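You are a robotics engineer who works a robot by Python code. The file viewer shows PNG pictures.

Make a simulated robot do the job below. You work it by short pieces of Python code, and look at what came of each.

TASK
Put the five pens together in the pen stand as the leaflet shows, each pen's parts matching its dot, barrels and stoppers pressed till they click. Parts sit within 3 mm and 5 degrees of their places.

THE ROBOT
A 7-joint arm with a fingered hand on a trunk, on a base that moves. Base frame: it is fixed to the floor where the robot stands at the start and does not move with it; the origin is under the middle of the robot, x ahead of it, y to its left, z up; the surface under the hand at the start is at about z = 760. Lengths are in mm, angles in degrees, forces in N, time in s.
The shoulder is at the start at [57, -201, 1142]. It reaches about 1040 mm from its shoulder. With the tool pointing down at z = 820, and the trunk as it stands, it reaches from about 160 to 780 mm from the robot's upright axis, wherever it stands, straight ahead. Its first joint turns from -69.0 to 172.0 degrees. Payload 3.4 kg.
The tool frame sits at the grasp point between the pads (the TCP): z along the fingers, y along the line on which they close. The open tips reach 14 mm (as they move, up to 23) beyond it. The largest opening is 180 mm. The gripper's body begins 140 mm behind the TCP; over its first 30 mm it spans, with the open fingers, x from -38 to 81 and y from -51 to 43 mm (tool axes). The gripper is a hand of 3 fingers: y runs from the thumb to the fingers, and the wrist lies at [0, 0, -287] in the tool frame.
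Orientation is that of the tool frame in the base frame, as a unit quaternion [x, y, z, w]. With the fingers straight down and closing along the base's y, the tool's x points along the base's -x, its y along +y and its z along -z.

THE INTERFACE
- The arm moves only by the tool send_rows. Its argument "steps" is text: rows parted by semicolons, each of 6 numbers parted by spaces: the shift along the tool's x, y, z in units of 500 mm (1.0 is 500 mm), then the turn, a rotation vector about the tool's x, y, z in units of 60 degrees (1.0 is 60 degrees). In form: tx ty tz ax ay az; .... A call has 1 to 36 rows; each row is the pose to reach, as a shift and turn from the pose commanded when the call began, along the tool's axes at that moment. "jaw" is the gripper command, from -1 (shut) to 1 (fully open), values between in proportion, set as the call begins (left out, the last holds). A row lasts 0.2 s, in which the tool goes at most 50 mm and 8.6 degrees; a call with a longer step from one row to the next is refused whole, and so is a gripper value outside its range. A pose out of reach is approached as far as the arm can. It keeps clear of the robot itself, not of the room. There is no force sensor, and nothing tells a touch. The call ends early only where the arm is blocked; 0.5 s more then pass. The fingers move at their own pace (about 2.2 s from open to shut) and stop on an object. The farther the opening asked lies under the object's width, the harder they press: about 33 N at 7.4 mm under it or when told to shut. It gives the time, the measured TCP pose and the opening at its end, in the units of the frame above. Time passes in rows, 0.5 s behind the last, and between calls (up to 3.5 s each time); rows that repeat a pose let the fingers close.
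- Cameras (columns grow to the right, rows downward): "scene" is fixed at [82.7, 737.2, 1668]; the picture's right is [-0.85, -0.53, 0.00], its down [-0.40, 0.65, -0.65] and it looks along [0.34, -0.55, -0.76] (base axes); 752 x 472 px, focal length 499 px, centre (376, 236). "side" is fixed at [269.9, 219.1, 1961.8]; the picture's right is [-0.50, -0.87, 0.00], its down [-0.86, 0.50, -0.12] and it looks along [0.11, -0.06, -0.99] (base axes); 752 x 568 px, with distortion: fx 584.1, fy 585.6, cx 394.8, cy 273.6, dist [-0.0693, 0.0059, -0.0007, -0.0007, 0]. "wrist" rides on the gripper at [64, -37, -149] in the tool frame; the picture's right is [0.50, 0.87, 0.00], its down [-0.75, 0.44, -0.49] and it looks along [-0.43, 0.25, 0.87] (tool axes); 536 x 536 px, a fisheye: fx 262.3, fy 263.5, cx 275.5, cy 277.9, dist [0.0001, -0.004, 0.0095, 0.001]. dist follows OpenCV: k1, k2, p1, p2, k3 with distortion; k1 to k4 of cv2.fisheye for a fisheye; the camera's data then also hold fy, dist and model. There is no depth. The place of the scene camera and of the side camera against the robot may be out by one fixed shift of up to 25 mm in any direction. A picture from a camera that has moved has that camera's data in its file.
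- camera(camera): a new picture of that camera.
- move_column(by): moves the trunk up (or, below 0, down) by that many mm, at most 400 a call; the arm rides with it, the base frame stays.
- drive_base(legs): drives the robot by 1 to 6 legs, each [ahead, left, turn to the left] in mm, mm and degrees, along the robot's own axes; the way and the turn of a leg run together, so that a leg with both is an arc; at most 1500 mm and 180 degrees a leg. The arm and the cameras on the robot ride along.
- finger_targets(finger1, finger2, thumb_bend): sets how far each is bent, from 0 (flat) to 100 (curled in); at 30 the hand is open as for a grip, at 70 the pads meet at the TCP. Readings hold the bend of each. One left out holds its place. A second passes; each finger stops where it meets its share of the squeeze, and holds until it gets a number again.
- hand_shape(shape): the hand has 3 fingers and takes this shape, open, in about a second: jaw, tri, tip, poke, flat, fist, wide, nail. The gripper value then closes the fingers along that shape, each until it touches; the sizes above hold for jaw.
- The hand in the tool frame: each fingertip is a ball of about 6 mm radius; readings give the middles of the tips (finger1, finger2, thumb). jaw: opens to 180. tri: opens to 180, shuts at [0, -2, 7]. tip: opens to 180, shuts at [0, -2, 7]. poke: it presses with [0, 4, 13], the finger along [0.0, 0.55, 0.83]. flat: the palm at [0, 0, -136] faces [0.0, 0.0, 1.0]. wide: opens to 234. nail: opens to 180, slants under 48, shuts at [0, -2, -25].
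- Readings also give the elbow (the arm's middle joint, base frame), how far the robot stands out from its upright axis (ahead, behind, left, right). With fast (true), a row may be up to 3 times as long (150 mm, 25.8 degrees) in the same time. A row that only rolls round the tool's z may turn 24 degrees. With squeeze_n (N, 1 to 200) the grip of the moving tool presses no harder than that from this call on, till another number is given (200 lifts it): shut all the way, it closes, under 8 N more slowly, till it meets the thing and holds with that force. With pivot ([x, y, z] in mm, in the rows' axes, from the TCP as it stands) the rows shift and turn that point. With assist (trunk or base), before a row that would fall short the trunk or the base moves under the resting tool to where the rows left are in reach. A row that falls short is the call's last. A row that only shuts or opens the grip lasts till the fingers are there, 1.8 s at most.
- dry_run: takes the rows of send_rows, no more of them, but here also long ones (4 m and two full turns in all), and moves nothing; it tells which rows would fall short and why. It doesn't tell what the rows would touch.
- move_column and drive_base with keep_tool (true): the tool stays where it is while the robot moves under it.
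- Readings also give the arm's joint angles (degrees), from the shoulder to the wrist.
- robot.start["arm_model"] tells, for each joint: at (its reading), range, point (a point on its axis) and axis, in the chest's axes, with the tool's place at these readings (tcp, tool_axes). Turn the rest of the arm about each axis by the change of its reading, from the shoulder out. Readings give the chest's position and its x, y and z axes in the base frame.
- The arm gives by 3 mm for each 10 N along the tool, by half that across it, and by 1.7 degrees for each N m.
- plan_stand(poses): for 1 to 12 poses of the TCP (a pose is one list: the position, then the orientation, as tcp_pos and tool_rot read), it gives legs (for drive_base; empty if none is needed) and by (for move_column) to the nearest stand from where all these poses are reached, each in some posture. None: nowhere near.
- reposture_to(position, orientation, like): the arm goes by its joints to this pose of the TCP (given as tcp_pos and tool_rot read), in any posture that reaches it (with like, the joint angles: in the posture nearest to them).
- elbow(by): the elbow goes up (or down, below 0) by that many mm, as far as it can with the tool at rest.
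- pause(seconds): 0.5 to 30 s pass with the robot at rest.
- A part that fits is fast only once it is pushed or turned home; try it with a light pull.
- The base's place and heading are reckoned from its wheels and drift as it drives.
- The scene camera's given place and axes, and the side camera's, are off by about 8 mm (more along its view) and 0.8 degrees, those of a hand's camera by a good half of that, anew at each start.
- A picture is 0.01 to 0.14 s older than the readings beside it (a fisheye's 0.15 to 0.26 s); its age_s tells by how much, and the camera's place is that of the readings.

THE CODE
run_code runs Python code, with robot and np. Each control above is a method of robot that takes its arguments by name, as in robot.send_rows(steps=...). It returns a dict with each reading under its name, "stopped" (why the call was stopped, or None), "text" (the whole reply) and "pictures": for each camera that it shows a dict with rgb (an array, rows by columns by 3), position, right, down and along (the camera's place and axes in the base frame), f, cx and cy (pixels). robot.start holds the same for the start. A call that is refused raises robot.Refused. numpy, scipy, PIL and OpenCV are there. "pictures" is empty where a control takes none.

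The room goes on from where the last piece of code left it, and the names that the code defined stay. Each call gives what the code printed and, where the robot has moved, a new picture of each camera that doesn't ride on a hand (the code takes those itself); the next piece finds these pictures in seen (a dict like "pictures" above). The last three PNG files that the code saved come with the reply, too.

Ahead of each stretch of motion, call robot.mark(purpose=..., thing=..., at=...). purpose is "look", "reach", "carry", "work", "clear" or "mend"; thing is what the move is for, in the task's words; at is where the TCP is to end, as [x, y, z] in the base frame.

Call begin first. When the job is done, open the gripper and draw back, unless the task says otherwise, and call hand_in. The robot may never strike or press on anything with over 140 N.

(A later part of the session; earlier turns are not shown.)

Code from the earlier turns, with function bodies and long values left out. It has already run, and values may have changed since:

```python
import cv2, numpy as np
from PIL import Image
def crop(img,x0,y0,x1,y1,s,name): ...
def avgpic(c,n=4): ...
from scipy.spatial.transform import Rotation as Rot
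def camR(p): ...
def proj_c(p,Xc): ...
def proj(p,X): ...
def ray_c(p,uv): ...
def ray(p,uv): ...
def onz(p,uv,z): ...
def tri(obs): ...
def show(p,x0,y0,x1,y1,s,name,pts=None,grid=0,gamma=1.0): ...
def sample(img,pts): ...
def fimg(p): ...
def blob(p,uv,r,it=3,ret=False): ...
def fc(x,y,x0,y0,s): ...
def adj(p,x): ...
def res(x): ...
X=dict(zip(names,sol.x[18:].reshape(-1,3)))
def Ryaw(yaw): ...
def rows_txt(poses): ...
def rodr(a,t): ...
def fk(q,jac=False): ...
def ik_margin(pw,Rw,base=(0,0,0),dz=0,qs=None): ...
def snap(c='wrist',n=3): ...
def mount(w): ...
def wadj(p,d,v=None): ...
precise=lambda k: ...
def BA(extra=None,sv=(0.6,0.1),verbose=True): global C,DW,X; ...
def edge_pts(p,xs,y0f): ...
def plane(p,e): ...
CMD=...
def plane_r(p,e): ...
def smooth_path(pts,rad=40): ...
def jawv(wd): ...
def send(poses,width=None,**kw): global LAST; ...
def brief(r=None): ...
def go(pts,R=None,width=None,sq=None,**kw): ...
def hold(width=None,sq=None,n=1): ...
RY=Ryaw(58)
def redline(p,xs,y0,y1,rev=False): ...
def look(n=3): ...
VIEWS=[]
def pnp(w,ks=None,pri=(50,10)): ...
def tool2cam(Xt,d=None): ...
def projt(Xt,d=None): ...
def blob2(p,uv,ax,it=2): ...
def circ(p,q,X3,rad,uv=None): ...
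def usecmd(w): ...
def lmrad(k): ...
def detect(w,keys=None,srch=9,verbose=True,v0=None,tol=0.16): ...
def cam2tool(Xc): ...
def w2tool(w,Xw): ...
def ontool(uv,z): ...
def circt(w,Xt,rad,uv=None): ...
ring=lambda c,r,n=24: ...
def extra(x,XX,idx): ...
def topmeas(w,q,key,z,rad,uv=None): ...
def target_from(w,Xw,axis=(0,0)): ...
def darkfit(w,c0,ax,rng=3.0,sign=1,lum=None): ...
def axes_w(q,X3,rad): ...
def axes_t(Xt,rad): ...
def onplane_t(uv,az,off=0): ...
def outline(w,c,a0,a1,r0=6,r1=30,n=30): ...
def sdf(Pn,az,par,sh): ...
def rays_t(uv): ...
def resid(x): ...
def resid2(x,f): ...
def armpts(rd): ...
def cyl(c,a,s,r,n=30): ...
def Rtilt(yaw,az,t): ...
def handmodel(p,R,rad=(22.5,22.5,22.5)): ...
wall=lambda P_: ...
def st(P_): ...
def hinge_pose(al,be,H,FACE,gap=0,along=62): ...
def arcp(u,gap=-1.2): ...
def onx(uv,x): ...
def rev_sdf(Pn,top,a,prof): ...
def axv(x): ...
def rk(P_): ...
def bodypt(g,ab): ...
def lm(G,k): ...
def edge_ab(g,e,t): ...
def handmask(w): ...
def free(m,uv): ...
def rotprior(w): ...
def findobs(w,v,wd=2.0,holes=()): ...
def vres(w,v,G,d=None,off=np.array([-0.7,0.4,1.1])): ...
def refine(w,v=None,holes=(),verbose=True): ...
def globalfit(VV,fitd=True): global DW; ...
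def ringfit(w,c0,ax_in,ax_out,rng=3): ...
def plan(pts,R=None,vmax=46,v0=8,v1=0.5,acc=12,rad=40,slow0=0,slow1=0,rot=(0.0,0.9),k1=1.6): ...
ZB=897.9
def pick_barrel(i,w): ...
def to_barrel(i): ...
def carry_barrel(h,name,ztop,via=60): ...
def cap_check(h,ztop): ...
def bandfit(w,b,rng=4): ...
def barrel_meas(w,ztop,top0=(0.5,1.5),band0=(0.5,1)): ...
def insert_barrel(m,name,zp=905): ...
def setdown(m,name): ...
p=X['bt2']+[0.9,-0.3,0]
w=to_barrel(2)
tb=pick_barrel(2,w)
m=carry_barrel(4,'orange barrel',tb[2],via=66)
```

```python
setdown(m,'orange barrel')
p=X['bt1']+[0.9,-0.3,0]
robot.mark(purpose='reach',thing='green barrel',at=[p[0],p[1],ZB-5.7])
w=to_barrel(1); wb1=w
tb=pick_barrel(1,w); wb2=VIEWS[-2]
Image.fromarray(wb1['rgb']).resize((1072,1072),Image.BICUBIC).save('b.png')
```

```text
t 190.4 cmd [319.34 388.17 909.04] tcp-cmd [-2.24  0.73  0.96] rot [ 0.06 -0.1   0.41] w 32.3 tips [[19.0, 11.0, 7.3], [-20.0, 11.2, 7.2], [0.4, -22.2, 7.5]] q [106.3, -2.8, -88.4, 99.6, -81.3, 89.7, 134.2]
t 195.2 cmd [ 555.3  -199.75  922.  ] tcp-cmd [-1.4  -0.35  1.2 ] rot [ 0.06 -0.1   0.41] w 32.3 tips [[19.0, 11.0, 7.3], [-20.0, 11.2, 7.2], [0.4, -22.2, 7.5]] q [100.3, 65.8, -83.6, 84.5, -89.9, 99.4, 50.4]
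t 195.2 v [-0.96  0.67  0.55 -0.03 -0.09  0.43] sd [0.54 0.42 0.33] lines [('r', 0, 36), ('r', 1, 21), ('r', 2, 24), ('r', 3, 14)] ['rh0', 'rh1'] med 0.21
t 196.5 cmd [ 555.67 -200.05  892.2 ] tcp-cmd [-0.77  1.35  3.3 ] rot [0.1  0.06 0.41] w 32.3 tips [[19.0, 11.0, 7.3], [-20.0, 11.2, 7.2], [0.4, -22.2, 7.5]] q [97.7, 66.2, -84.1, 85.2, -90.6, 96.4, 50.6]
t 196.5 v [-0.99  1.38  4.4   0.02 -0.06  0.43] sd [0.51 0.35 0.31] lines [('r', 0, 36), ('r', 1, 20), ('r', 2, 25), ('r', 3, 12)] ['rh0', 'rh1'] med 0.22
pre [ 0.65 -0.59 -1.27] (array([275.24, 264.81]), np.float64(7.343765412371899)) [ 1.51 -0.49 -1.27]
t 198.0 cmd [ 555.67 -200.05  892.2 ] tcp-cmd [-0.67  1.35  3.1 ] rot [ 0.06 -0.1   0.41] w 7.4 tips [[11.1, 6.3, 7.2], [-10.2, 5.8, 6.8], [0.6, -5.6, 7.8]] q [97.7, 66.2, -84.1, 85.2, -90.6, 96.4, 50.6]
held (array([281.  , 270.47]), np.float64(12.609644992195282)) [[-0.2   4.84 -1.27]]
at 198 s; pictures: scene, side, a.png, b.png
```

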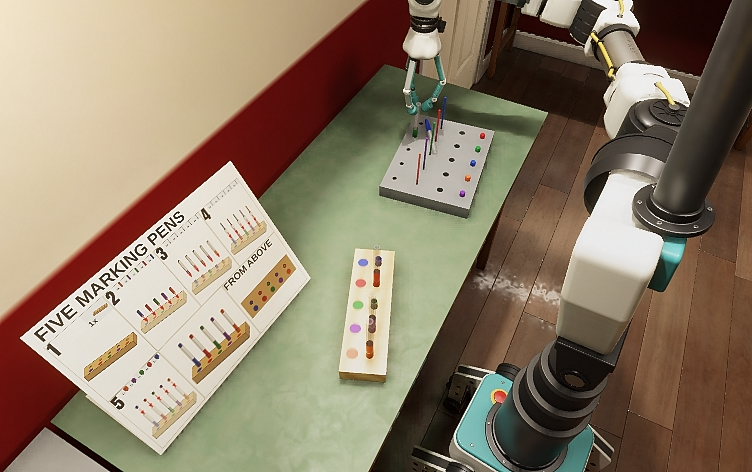

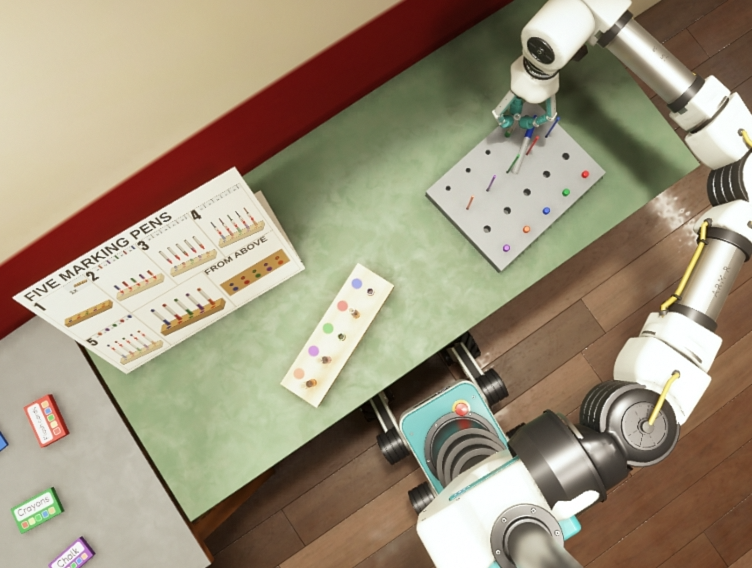

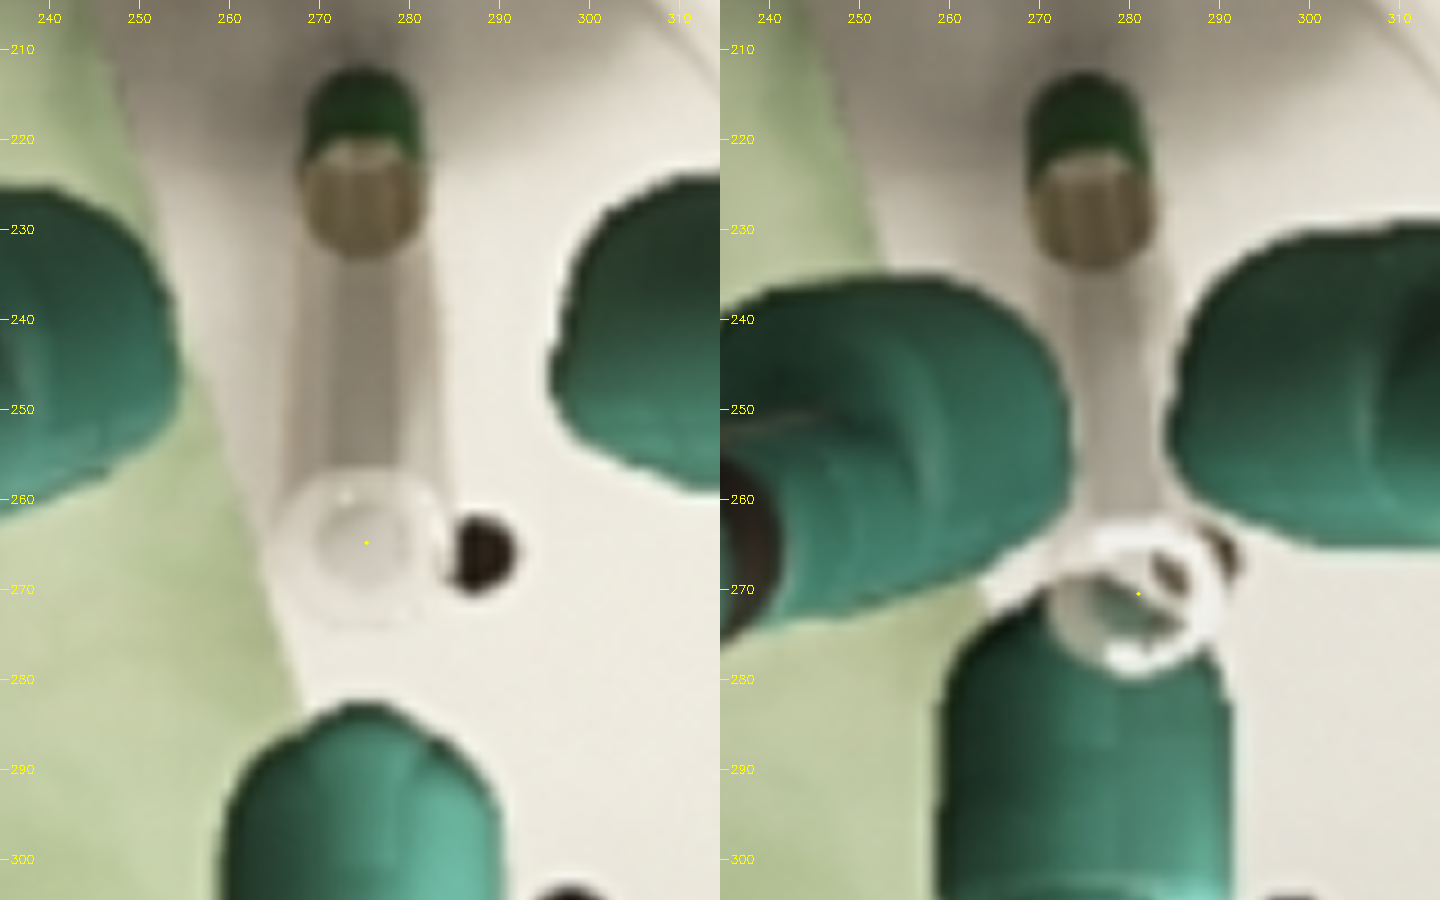

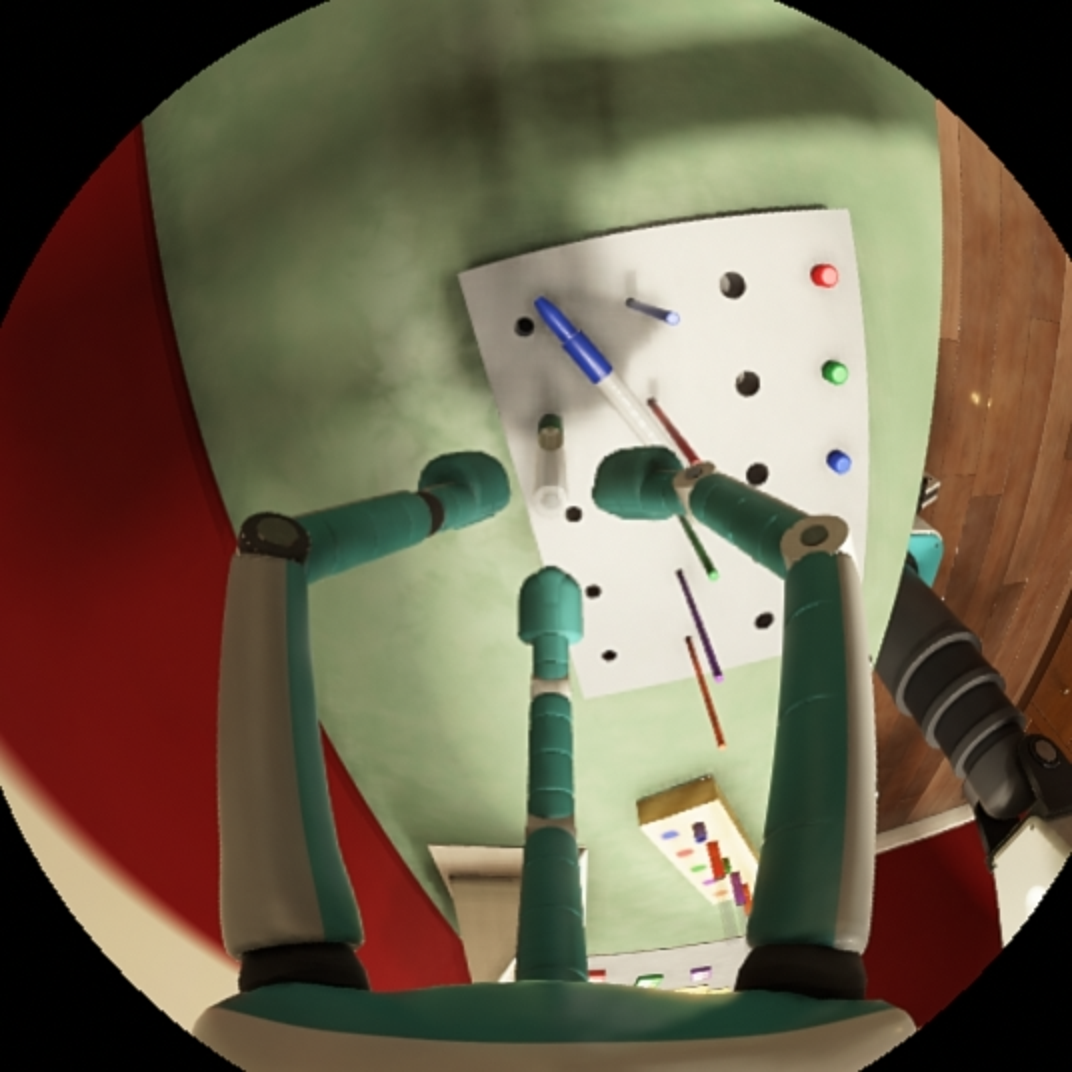

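```python
robot.mark(purpose='reach',thing='green barrel',at=CMD['p'].tolist())
hold(width=8,sq=7,n=2)
w=look(3); usecmd(w); q=refine(w); t=w2tool(w,X['bt1'])[0]; print(t)
barrel_meas(w,t[2])
show(w,235,205,315,305,9,'a.png',None,10,1);
```

```text
t 199.1 cmd [ 555.67 -200.05  892.2 ] tcp-cmd [-0.77  1.35  3.2 ] rot [ 0.06 -0.1   0.41] w 8.0 tips [[11.9, 7.8, 8.1], [-11.1, 6.4, 6.7], [-0.4, -7.2, 6.9]] q [97.7, 66.2, -84.1, 85.2, -90.6, 96.4, 50.6]
t 199.1 v [-0.99  1.6   2.14  0.04 -0.03  0.44] sd [0.52 0.36 0.31] lines [('r', 0, 36), ('r', 1, 17), ('r', 2, 32), ('r', 3, 9)] ['rh0', 'rh1'] med 0.22
[ 0.84 -0.79 -3.5 ]
top [ 0.42  5.37 -3.5 ] 10.6 band [ 1.23  0.77 73.5 ] 1.5 tip [  1.76  -2.28 124.5 ] tilt 3.47
at 199 s; pictures: scene, side, a.png
```

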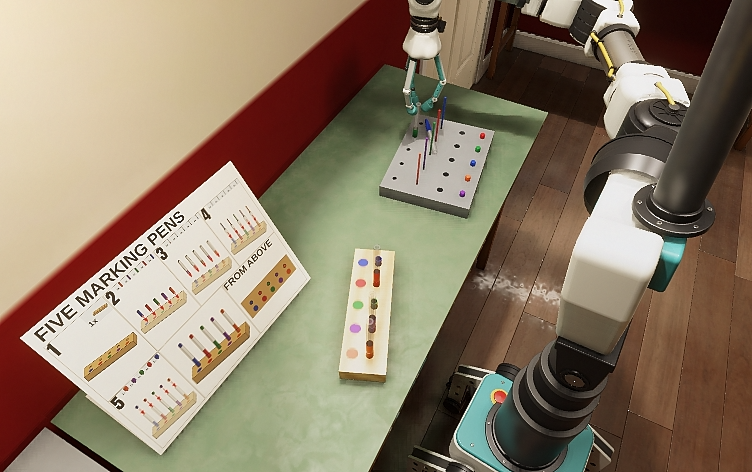

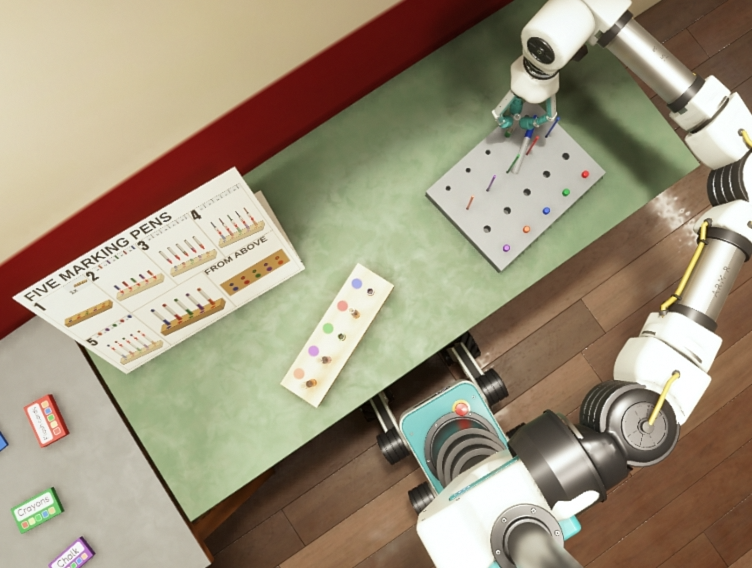

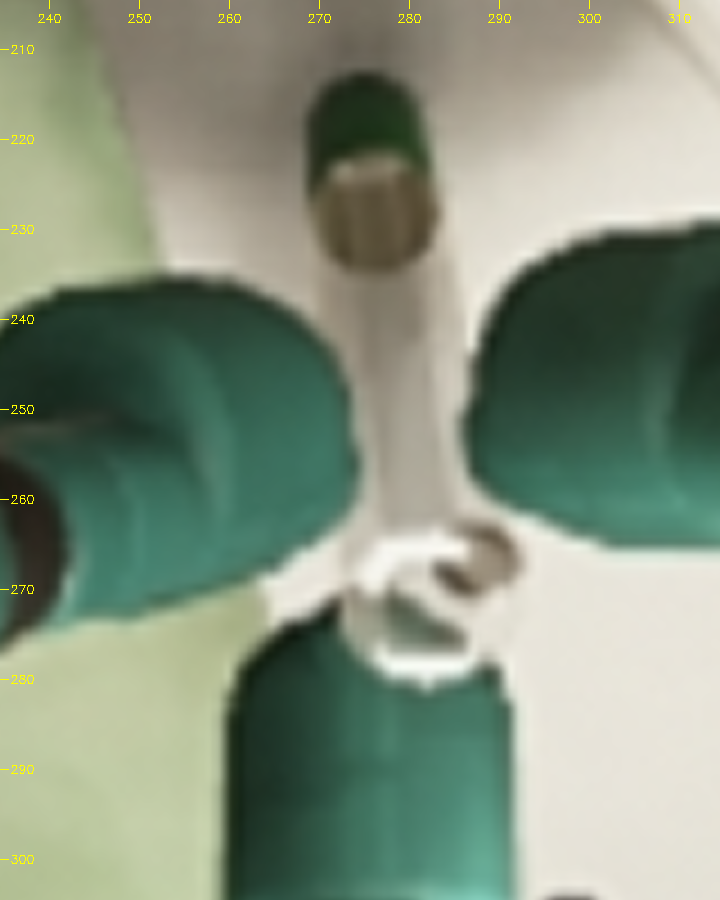

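```python
c=CMD['p'].copy(); d=RY.apply([0.8,-0.3,0])
robot.mark(purpose='mend',thing='green barrel',at=(c+d+[0,0,-1.5]).tolist())
send([(c,RY),(c+d*0.5+[0,0,-0.7],RY),(c+d+[0,0,-1.5],RY),(c+d+[0,0,-1.5],RY)],width=26); brief()
w=look(3); usecmd(w); q=refine(w); t=w2tool(w,X['bt1'])[0]; print(t)
top,band,tip,_=barrel_meas(w,t[2])
show(w,235,205,315,305,9,'a.png',None,10,1);
```

```text
t 200.7 cmd [ 555.5  -200.89  890.7 ] tcp-cmd [-1.6   1.29  3.4 ] rot [ 0.06 -0.1   0.41] w 26.8 tips [[18.2, 9.8, 7.2], [-17.1, 10.0, 6.8], [0.3, -18.8, 7.0]] q [97.5, 66.3, -84.1, 85.2, -90.7, 96.2, 50.5]
t 200.7 v [-1.09  1.63  2.38  0.04 -0.02  0.42] sd [0.49 0.35 0.31] lines [('r', 0, 36), ('r', 1, 18), ('r', 2, 27), ('r', 3, 9)] ['rh0', 'rh1'] med 0.22
[-0.   -0.59 -4.77]
top [ 0.96 -1.22 -4.77] 7.2 band [ 0.9  -0.78 72.23] 1.36 tip [  0.86  -0.5  123.23] tilt 0.33
at 201 s; pictures: scene, side, a.png
```

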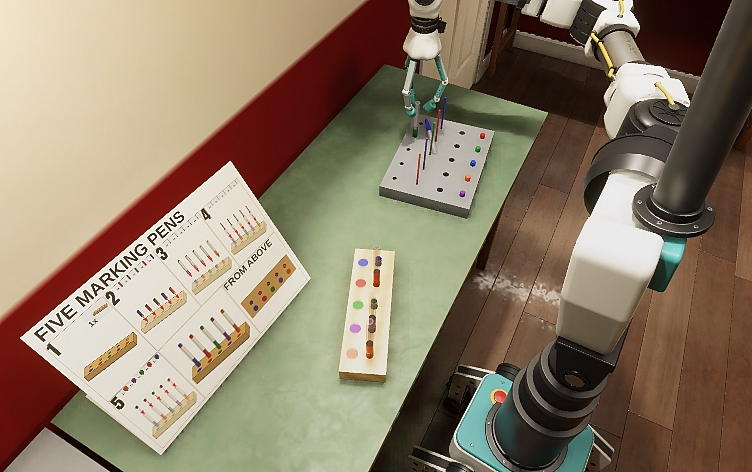

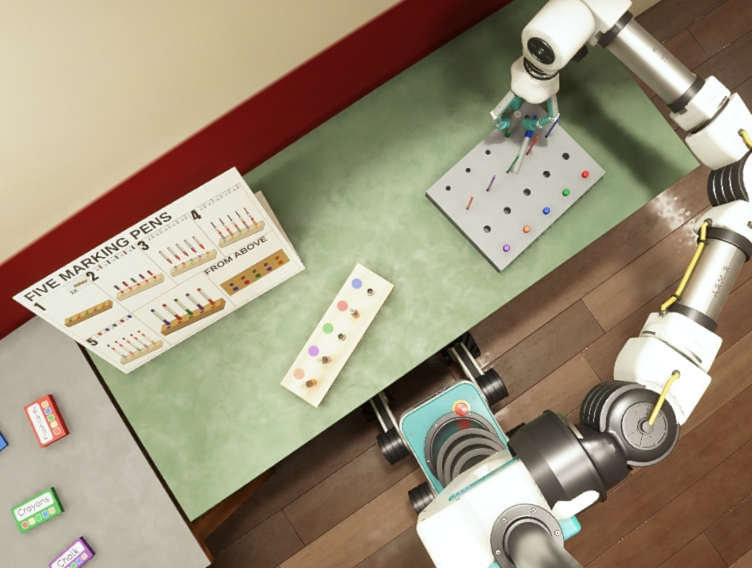

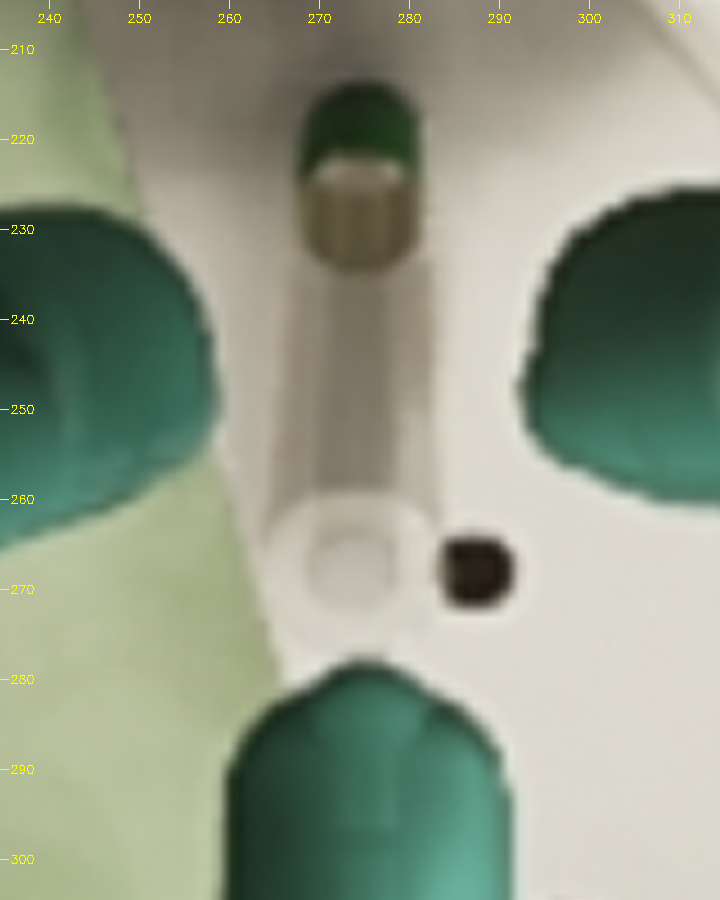

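```python
robot.mark(purpose='reach',thing='green barrel',at=CMD['p'].tolist())
r=robot.finger_targets(finger1=70,finger2=70,thumb_bend=68.5); LAST=r; brief(); print(r['text'])
w=look(3); usecmd(w); q=refine(w); t=w2tool(w,X['bt1'])[0]; print(t)
top,band,tip,_=barrel_meas(w,t[2]); tb=top
show(w,235,205,315,305,9,'a.png',None,10,1);
```

```text
t 202.2 cmd [ 555.5  -200.89  890.7 ] tcp-cmd [-1.4   1.29  3.3 ] rot [ 0.06 -0.1   0.41] w 4.9 tips [[10.6, 4.4, 9.2], [-9.2, 4.4, 8.2], [0.0, -11.7, 8.3]] q [97.5, 66.3, -84.1, 85.1, -90.7, 96.2, 50.5]
t: 202.2
tcp_pos: [554.1, -199.6, 894.0]
tool_rot: [-0.488, 0.873, 0.0, 0.001]
grip_width: 4.9
shape: fingers
bend: [67.0, 68.0, 68.0]
fingertips: [[10.6, 4.4, 9.2], [-9.2, 4.4, 8.2], [0.0, -11.7, 8.3]]
joint angles: [97.5, 66.3, -84.1, 85.1, -90.7, 96.2, 50.5]
elbow: [226.5, -341.2, 1146.6]
trunk travel left (down, up): [-248.0, 294.0]
robot x, y, heading: [-8.5, 201.1, -0.1]
stands out: [632.0, 270.0, 266.0, 615.0]
chest position: [27.0, 192.0, 1144.6]
chest axes: [[0.992, 0.0024, -0.1259], [-0.0017, 1.0, 0.0057], [0.126, -0.0055, 0.992]]
t 202.2 v [-0.7   1.65  1.54 -0.01 -0.05  0.45] sd [0.46 0.35 0.29] lines [('r', 0, 36), ('r', 1, 16), ('r', 2, 34), ('r', 3, 9)] ['rh0', 'rh1'] med 0.22
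[ 0.15 -0.18 -5.66]
top [ 0.03 -0.52 -5.66] 13.1 band [ 0.78 -0.27 71.34] 1.36 tip [  1.28  -0.11 122.34] tilt 0.59
at 202 s; pictures: scene, side, a.png
```

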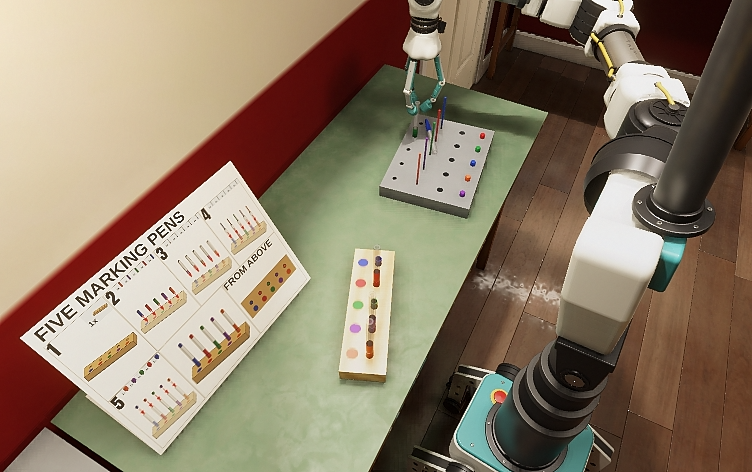

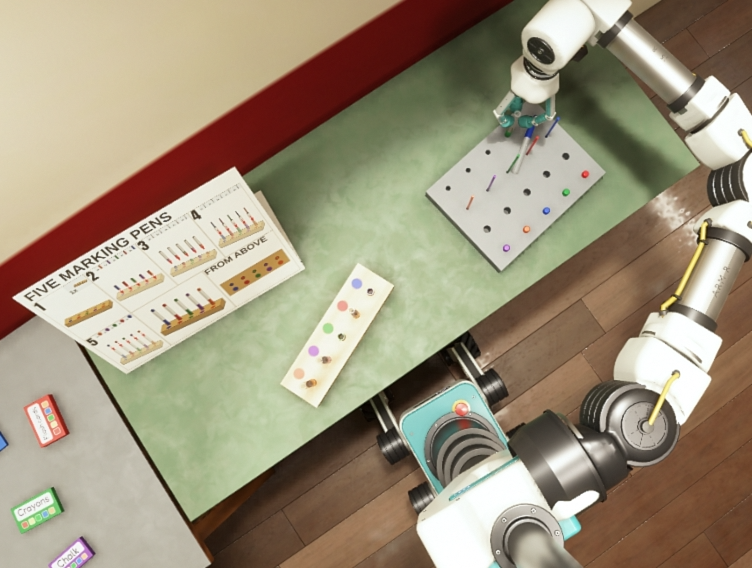

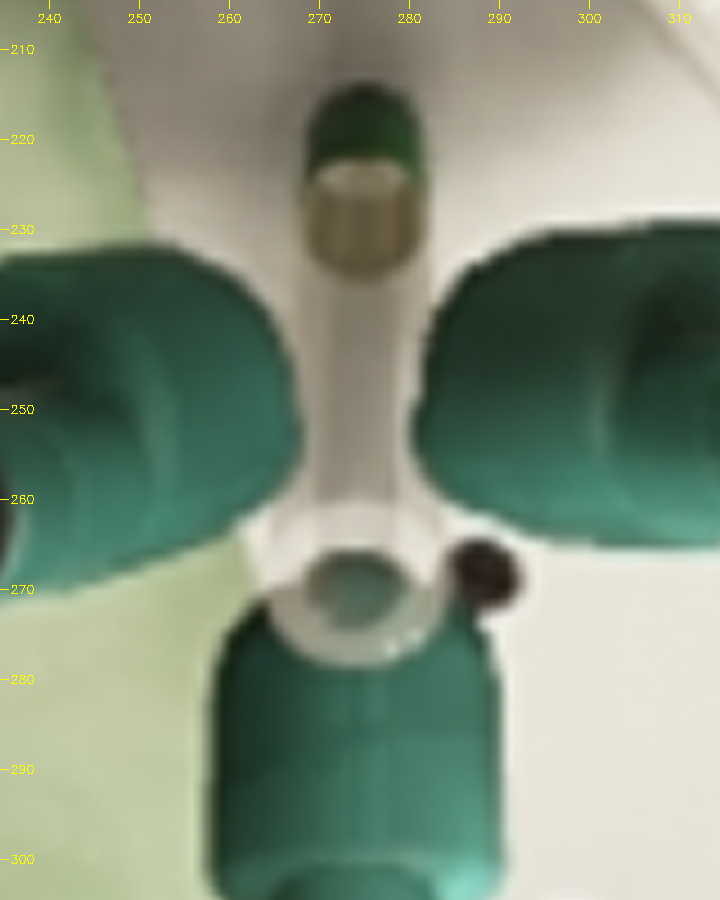

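```python
wb3=w
m=carry_barrel(2,'green barrel',tb[2],via=62)
```

```text
t 207.8 cmd [367.03 296.21 952.  ] tcp-cmd [-3.23 -0.91  2.7 ] rot [0.1  0.06 0.41] w 4.8 tips [[9.5, 7.2, 9.3], [-8.6, 6.1, 9.1], [0.2, -10.6, 6.6]] q [106.1, 12.3, -83.8, 105.5, -79.6, 95.5, 125.8]
t 207.8 v [-0.35  0.94  0.68  0.06 -0.11  0.32] sd [0.68 0.66 0.36] lines [('s', 0, 14), ('s', 1, 10), ('s', 2, 24), ('s', 3, 17)] ['d0', 'd1'] med 0.22
top [ 0.69  1.45 -5.66] 13.1 band [ 0.19 -3.19 71.34] 1.67 tip [ -0.14  -6.27 122.34] tilt 3.47
hole [  1.03   0.26 137.81] cap [  2.16  -0.17 137.81] [0.84 1.51]
at 208 s; pictures: scene, side, a.png
```

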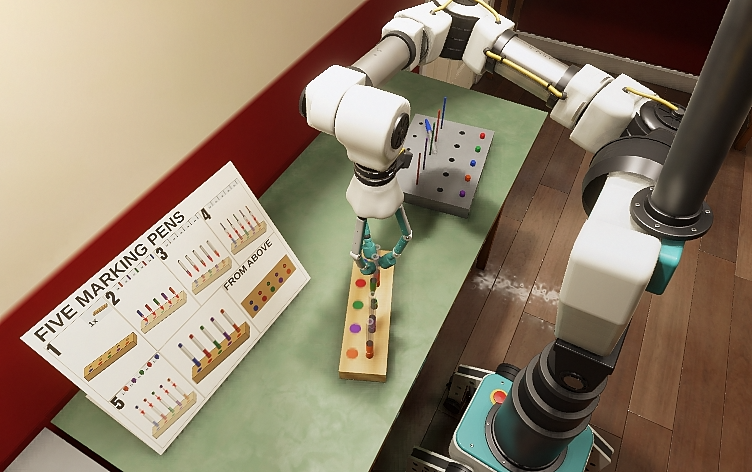

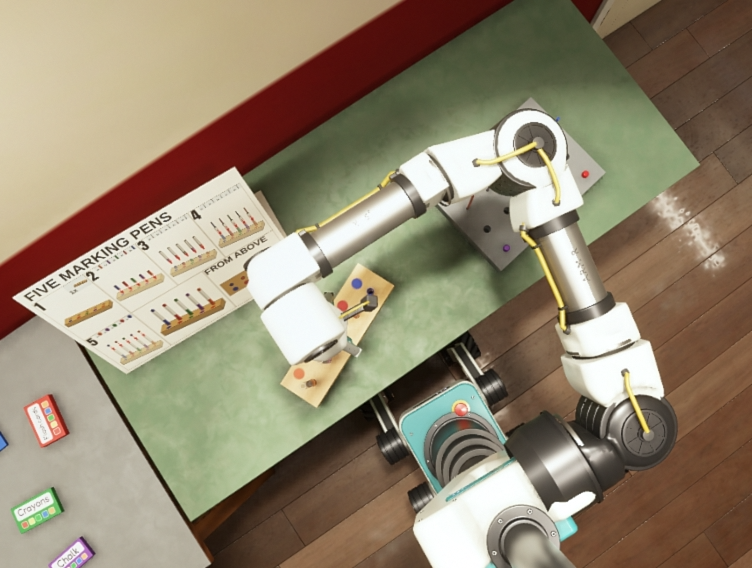

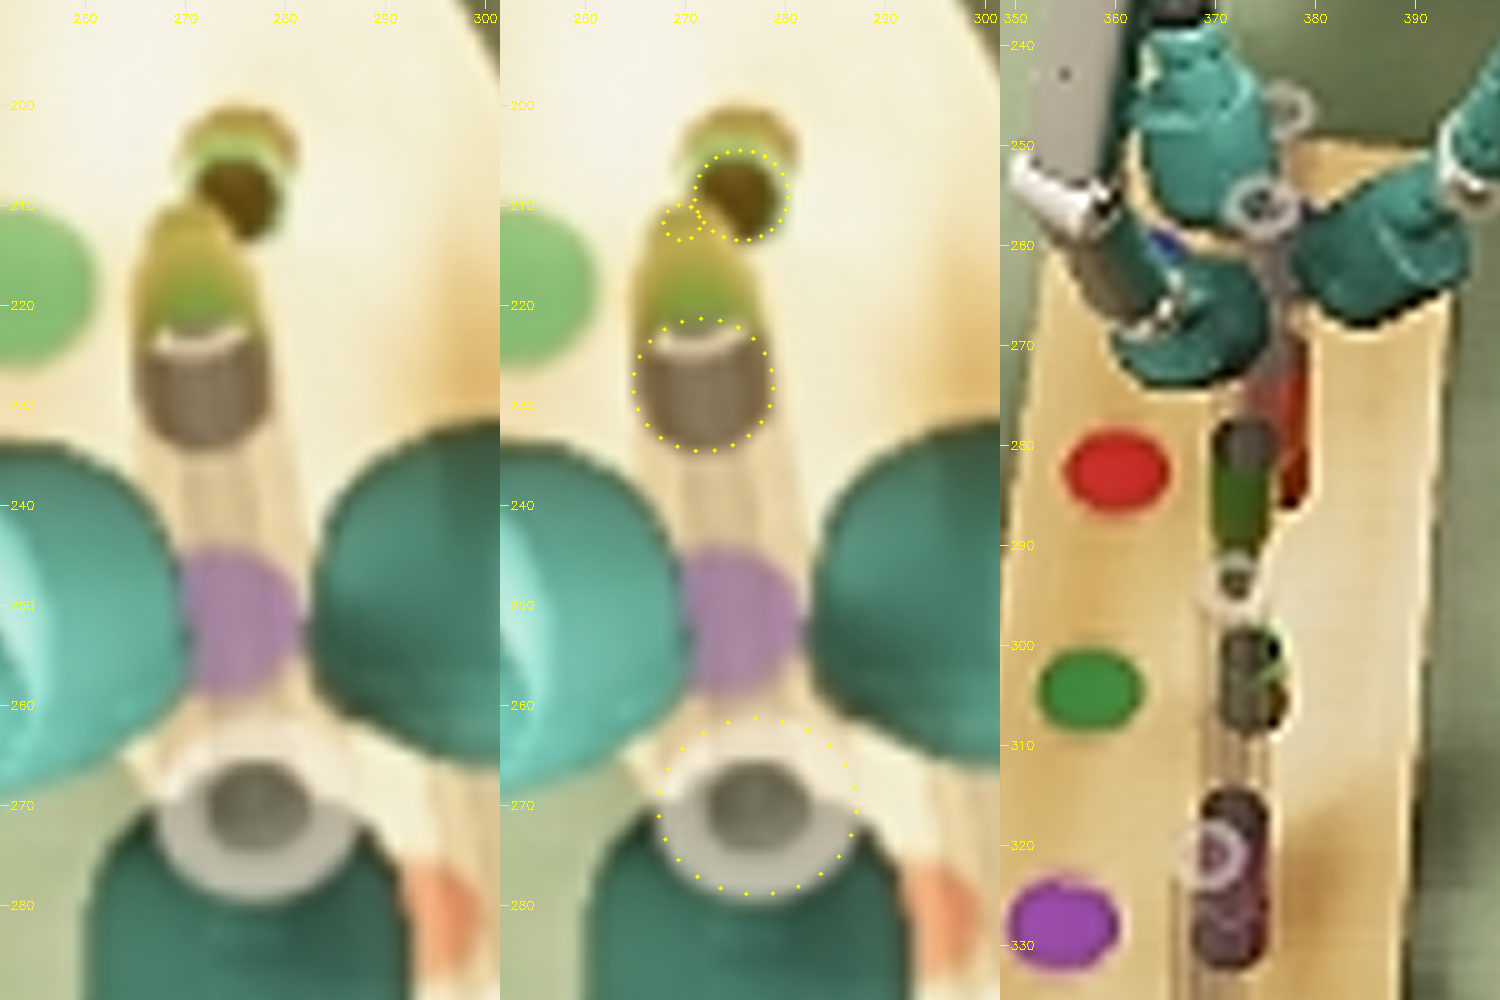

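```python
def upright(R,a,k=1.0):
    aw=R.apply(a/np.linalg.norm(a)); v=np.cross(aw,[0,0,-1.]); ang=np.arcsin(np.linalg.norm(v))
    return Rot.from_rotvec(v/np.linalg.norm(v)*ang*k)*R
c=CMD['p'].copy(); cm=np.array([1.5,-0.1,m['ct'][2]]); Pc=c+RY.apply(cm)
Rn=upright(RY,m['tip']-m['top'],0.85)
pn=Pc+[0,0,8]-Rn.apply(m['tip']); print(pn)
go([pn],R=Rn,vmax=6,acc=3,v0=3)
m=cap_check(2,tb[2])
```

```text
[366.61 295.34 944.69]
t 208.6 cmd [366.61 295.34 944.69] tcp-cmd [-2.61  0.16  2.11] rot [-0.22 -0.1  -0.1 ] w 4.8 tips [[9.5, 7.2, 9.3], [-8.6, 6.1, 9.1], [0.2, -10.6, 6.6]] q [104.4, 13.4, -83.8, 105.0, -78.9, 94.6, 124.7]
t 208.6 v [-0.71  1.44  1.77 -0.32 -0.57  0.36] sd [1.07 0.75 0.4 ] lines [('s', 0, 14), ('s', 1, 9), ('s', 2, 23), ('s', 3, 17)] ['d0', 'd1'] med 0.23
top [ 0.7   1.47 -5.66] 12.8 band [ 0.14 -3.22 71.34] 1.71 tip [ -0.23  -6.32 122.34] tilt 3.51
hole [ -0.9   -4.08 130.96] cap [  0.44  -5.75 130.96] [0.86 1.13]
at 209 s; pictures: scene, side, a.png
```

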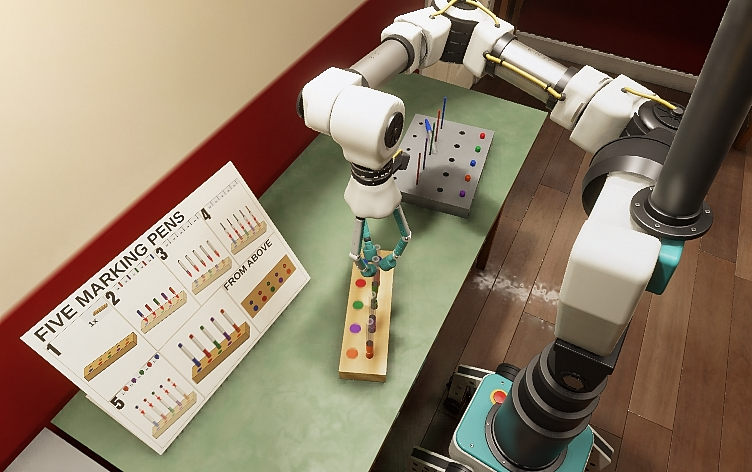

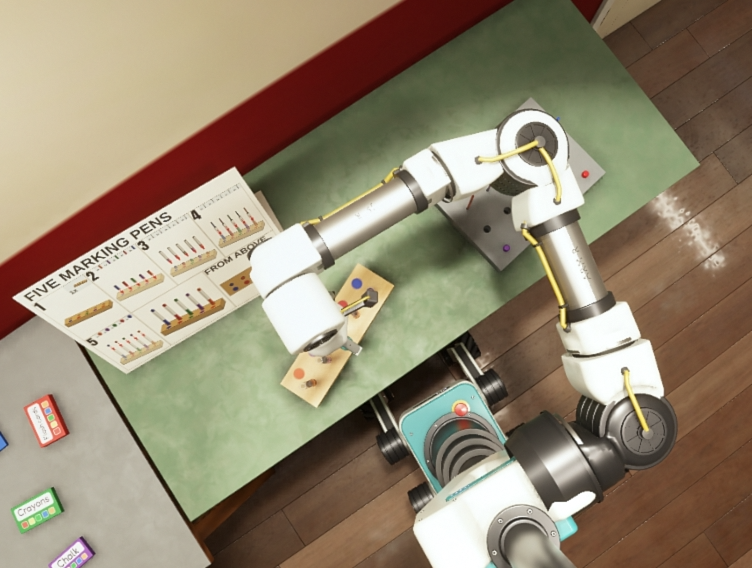

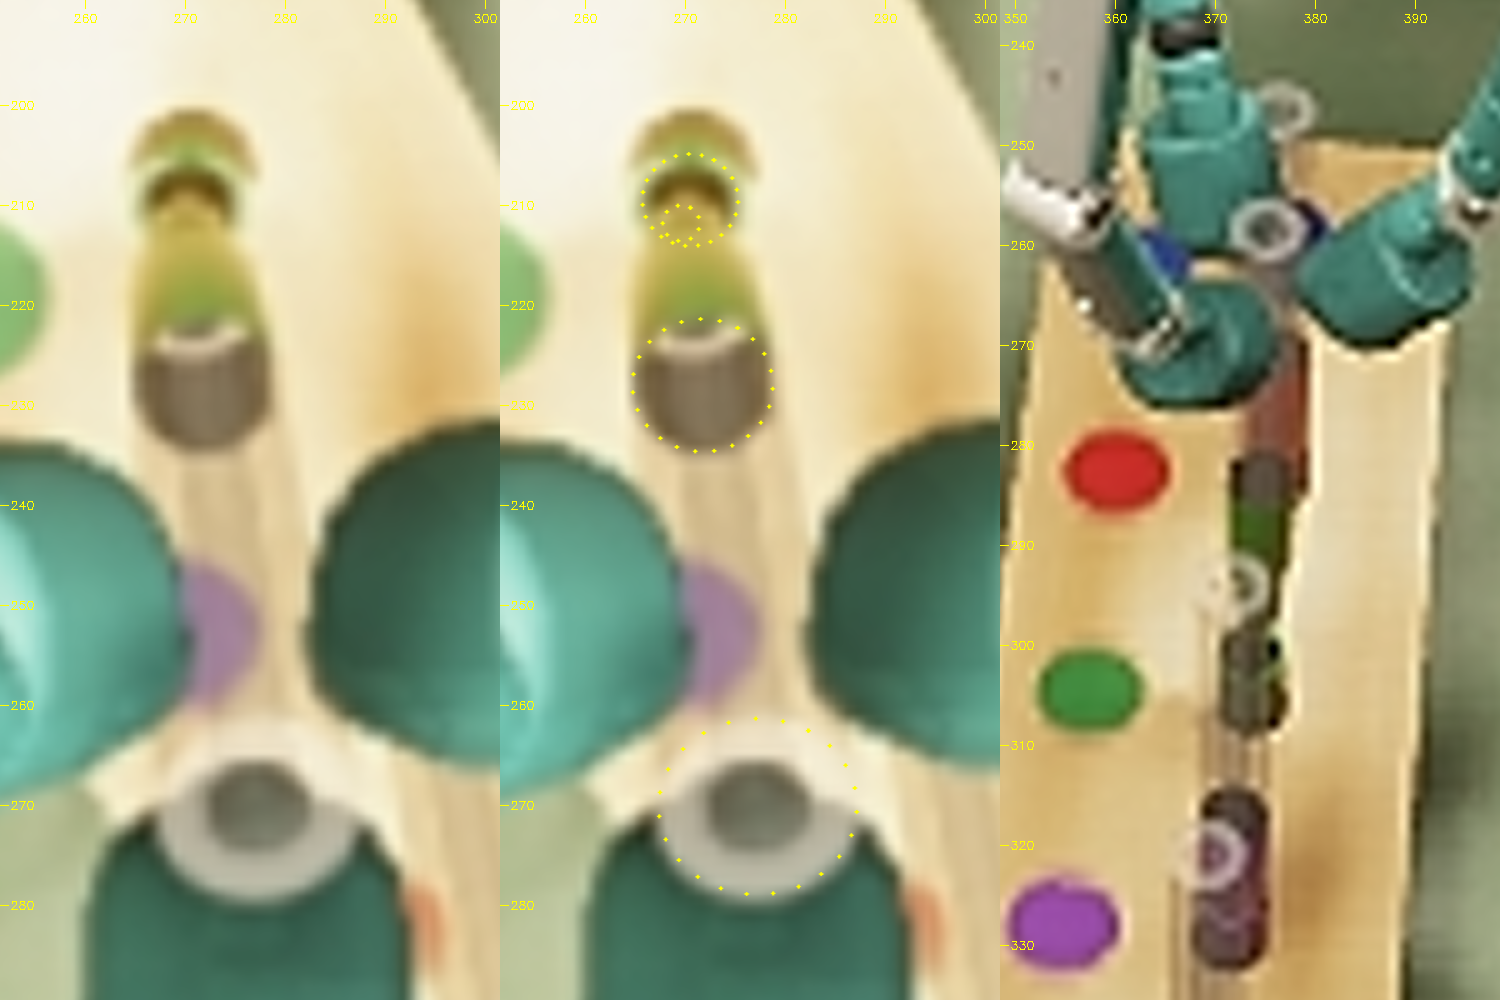

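```python
def insert_barrel(m,name,over=6.5):
    c=CMD['p'].copy(); R=CMD['R']; f2=lambda d:R.apply(d)*[1,1,0]
    d1=f2(m['cm']-m['tip']); d2=f2(0.5*(m['ct']+m['cm'])-m['top']); print('d1',d1,d2)
    zs=c[2]-(m['ct'][2]-(m['top'][2]+104))-2.5; print('seat',zs)
    P=plan([np.r_[(c+d1)[:2],min(c[2]-3,zs+36)],np.r_[(c+d1)[:2],zs+22],np.r_[(c+d2)[:2],zs+3]],rad=5,vmax=8,acc=3,v0=4,v1=3)
    send(P); e=CMD['p'].copy()
    robot.mark(purpose='work',thing=name,at=[e[0],e[1],zs-over])
    send([(np.r_[e[:2],zs+dz],R) for dz in (0.5,-2,-4.5,-over,-over)]); brief()
    w=look(3); usecmd(w); refine(w); s1=snap('scene',4); barrel_meas(w,m['top'][2],m['top'],m['band'])
    send([(np.r_[e[:2],zs+dz],R) for dz in (-2.5,2.5,7,9,9)]); brief()
    w2=look(3); usecmd(w2); s2=snap('scene',4); barrel_meas(w2,m['top'][2],m['top'],m['band']); u=m['u']
    Image.fromarray(np.hstack([show(x,252,190,302,290,10,None,None,10,1) for x in (w,w2)]+[show(s,u[0]-20,u[1]-70,u[0]+20,u[1]+30,10,None,None,10) for s in (s1,s2)])).save('a.png')
    m['zs']=zs
m['cm']=ontool([270.3,210.3],m['ct'][2])[0]; print(m['cm'])
insert_barrel(m,'green barrel')
```

```text
[ -0.47  -5.52 130.96]
d1 [-0.96  0.82 -0.  ] [-0.29  0.92 -0.  ]
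seat 909.5654294429092
t 211.1 cmd [366.32 296.25 903.07] tcp-cmd [-1.72 -0.75  7.73] rot [ 0.04 -0.08 -0.1 ] w 4.4 tips [[9.5, 7.2, 9.3], [-7.9, 6.4, 8.8], [0.2, -10.6, 6.6]] q [101.4, 13.5, -86.3, 105.9, -82.4, 92.1, 125.0]
t 211.1 v [-1.65  0.99  5.59 -0.04 -0.19 -0.11] sd [0.61 0.55 0.32] lines [('s', 0, 14), ('s', 1, 10), ('s', 2, 23), ('s', 3, 16)] ['d0', 'd1'] med 0.21
top [-0.18  2.66 -5.66] 12.2 band [-0.42 -3.17 71.34] 1.69 tip [ -0.58  -7.02 122.34] tilt 4.33
t 212.3 cmd [366.32 296.25 918.57] tcp-cmd [-1.22 -0.35  1.33] rot [-0.06 -0.14 -0.1 ] w 5.0 tips [[9.5, 7.2, 9.3], [-7.9, 6.4, 8.8], [0.2, -10.6, 6.6]] q [102.3, 13.5, -85.6, 105.8, -81.4, 92.9, 125.0]
top [ 0.61  1.9  -5.66] 12.8 band [ 0.04 -3.37 71.34] 1.72 tip [ -0.33  -6.86 122.34] tilt 3.94
at 212 s; pictures: scene, side, a.png
```

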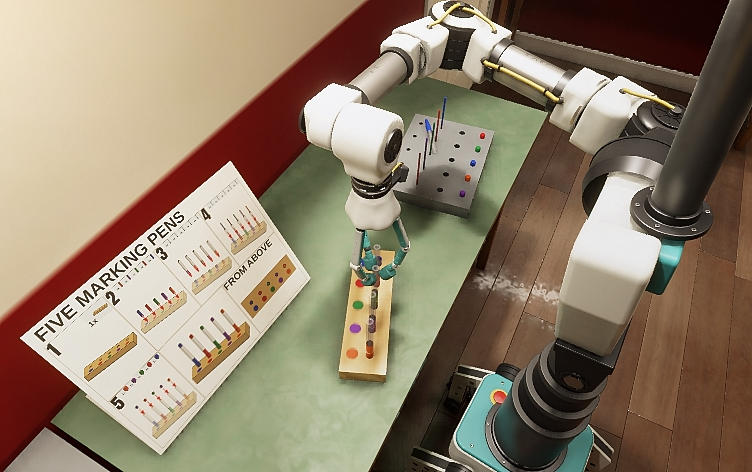

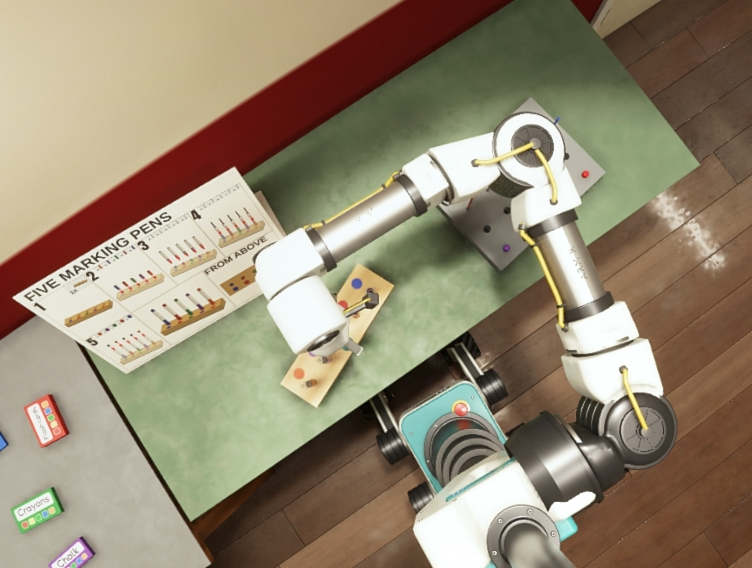

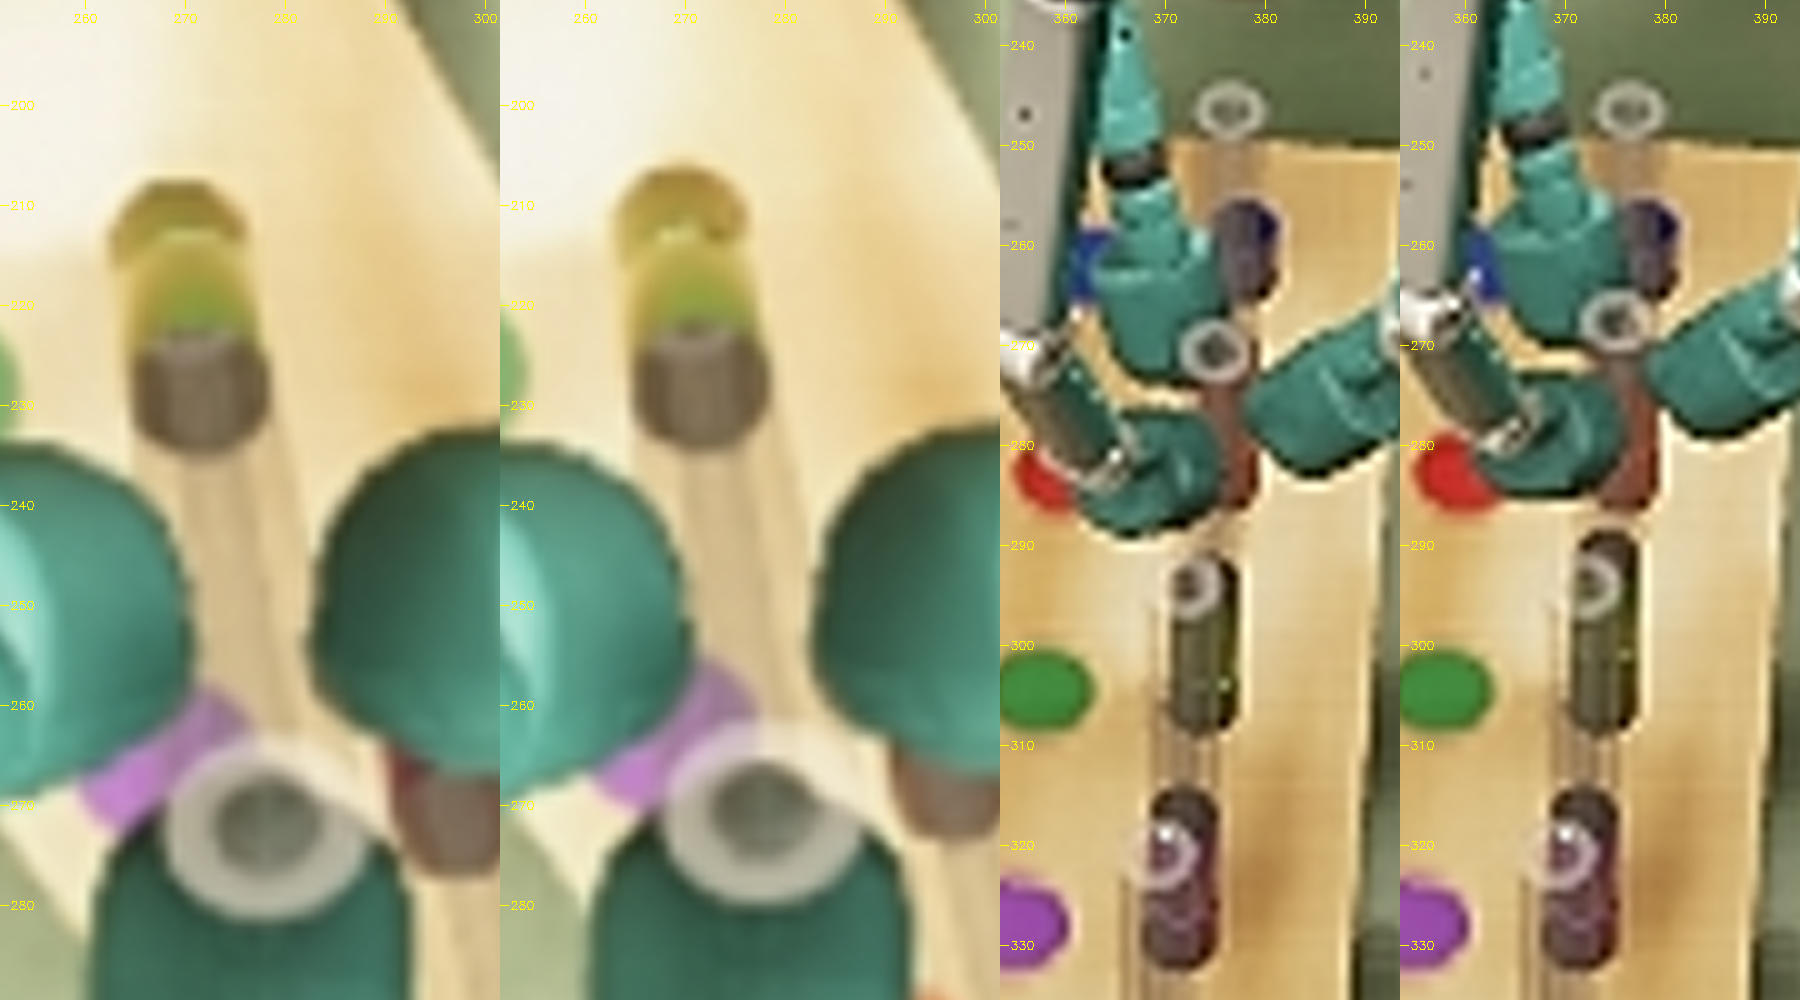

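```python
c=CMD['p'].copy(); zs=m['zs']; R=CMD['R']
robot.mark(purpose='carry',thing='green barrel',at=[c[0],c[1],zs-2])
send([(np.r_[c[:2],zs+dz],R) for dz in (4.5,0,-2.5,-3)])
robot.mark(purpose='clear',thing='green barrel',at=[c[0],c[1],950])
send([(np.r_[c[:2],zs+dz],R) for dz in (-2.5,-1.5,-1)],width=33); brief()
q=wadj(wb1,DW,wb1['v'])
show(wb1,240,120,400,330,5,'a.png',None,20,1)
show(wb3,240,100,420,330,5,'b.png',None,20,1)
print([ (i,v['rd']['t'],np.round(v['cmd'][0]).tolist()) for i,v in enumerate(VIEWS) if 'cmd' in v and v['cmd'][0][1]<0 and v['rd']['t']>115])
```

```text
t 215.4 cmd [366.32 296.25 908.57] tcp-cmd [-2.02 -0.85  1.13] rot [-0.26 -0.25 -0.1 ] w 32.6 tips [[20.2, 12.3, 6.9], [-19.6, 11.2, 7.6], [-0.1, -23.6, 6.9]] q [101.5, 13.6, -86.3, 106.0, -82.4, 92.2, 125.0]
[(38, 116.7, [567.0, -255.0, 892.0]), (39, 118.3, [567.0, -255.0, 892.0]), (41, 135.6, [519.0, -35.0, 922.0]), (42, 137.2, [519.0, -35.0, 892.0]), (43, 138.9, [519.0, -35.0, 892.0]), (44, 140.5, [519.0, -35.0, 907.0]), (45, 140.5, [519.0, -35.0, 907.0]), (51, 155.3, [531.0, -90.0, 922.0]), (52, 157.0, [531.0, -91.0, 892.0]), (53, 158.7, [531.0, -91.0, 892.0]), (57, 174.6, [543.0, -145.0, 922.0]), (58, 176.4, [544.0, -146.0, 892.0]), (59, 177.8, [544.0, -146.0, 892.0]), (63, 195.2, [555.0, -200.0, 922.0]), (64, 196.5, [556.0, -200.0, 892.0]), (65, 198.0, [556.0, -200.0, 892.0]), (66, 199.1, [556.0, -200.0, 892.0]), (67, 200.7, [555.0, -201.0, 891.0]), (68, 202.2, [555.0, -201.0, 891.0])]
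at 215 s; pictures: scene, side, a.png, b.png
```

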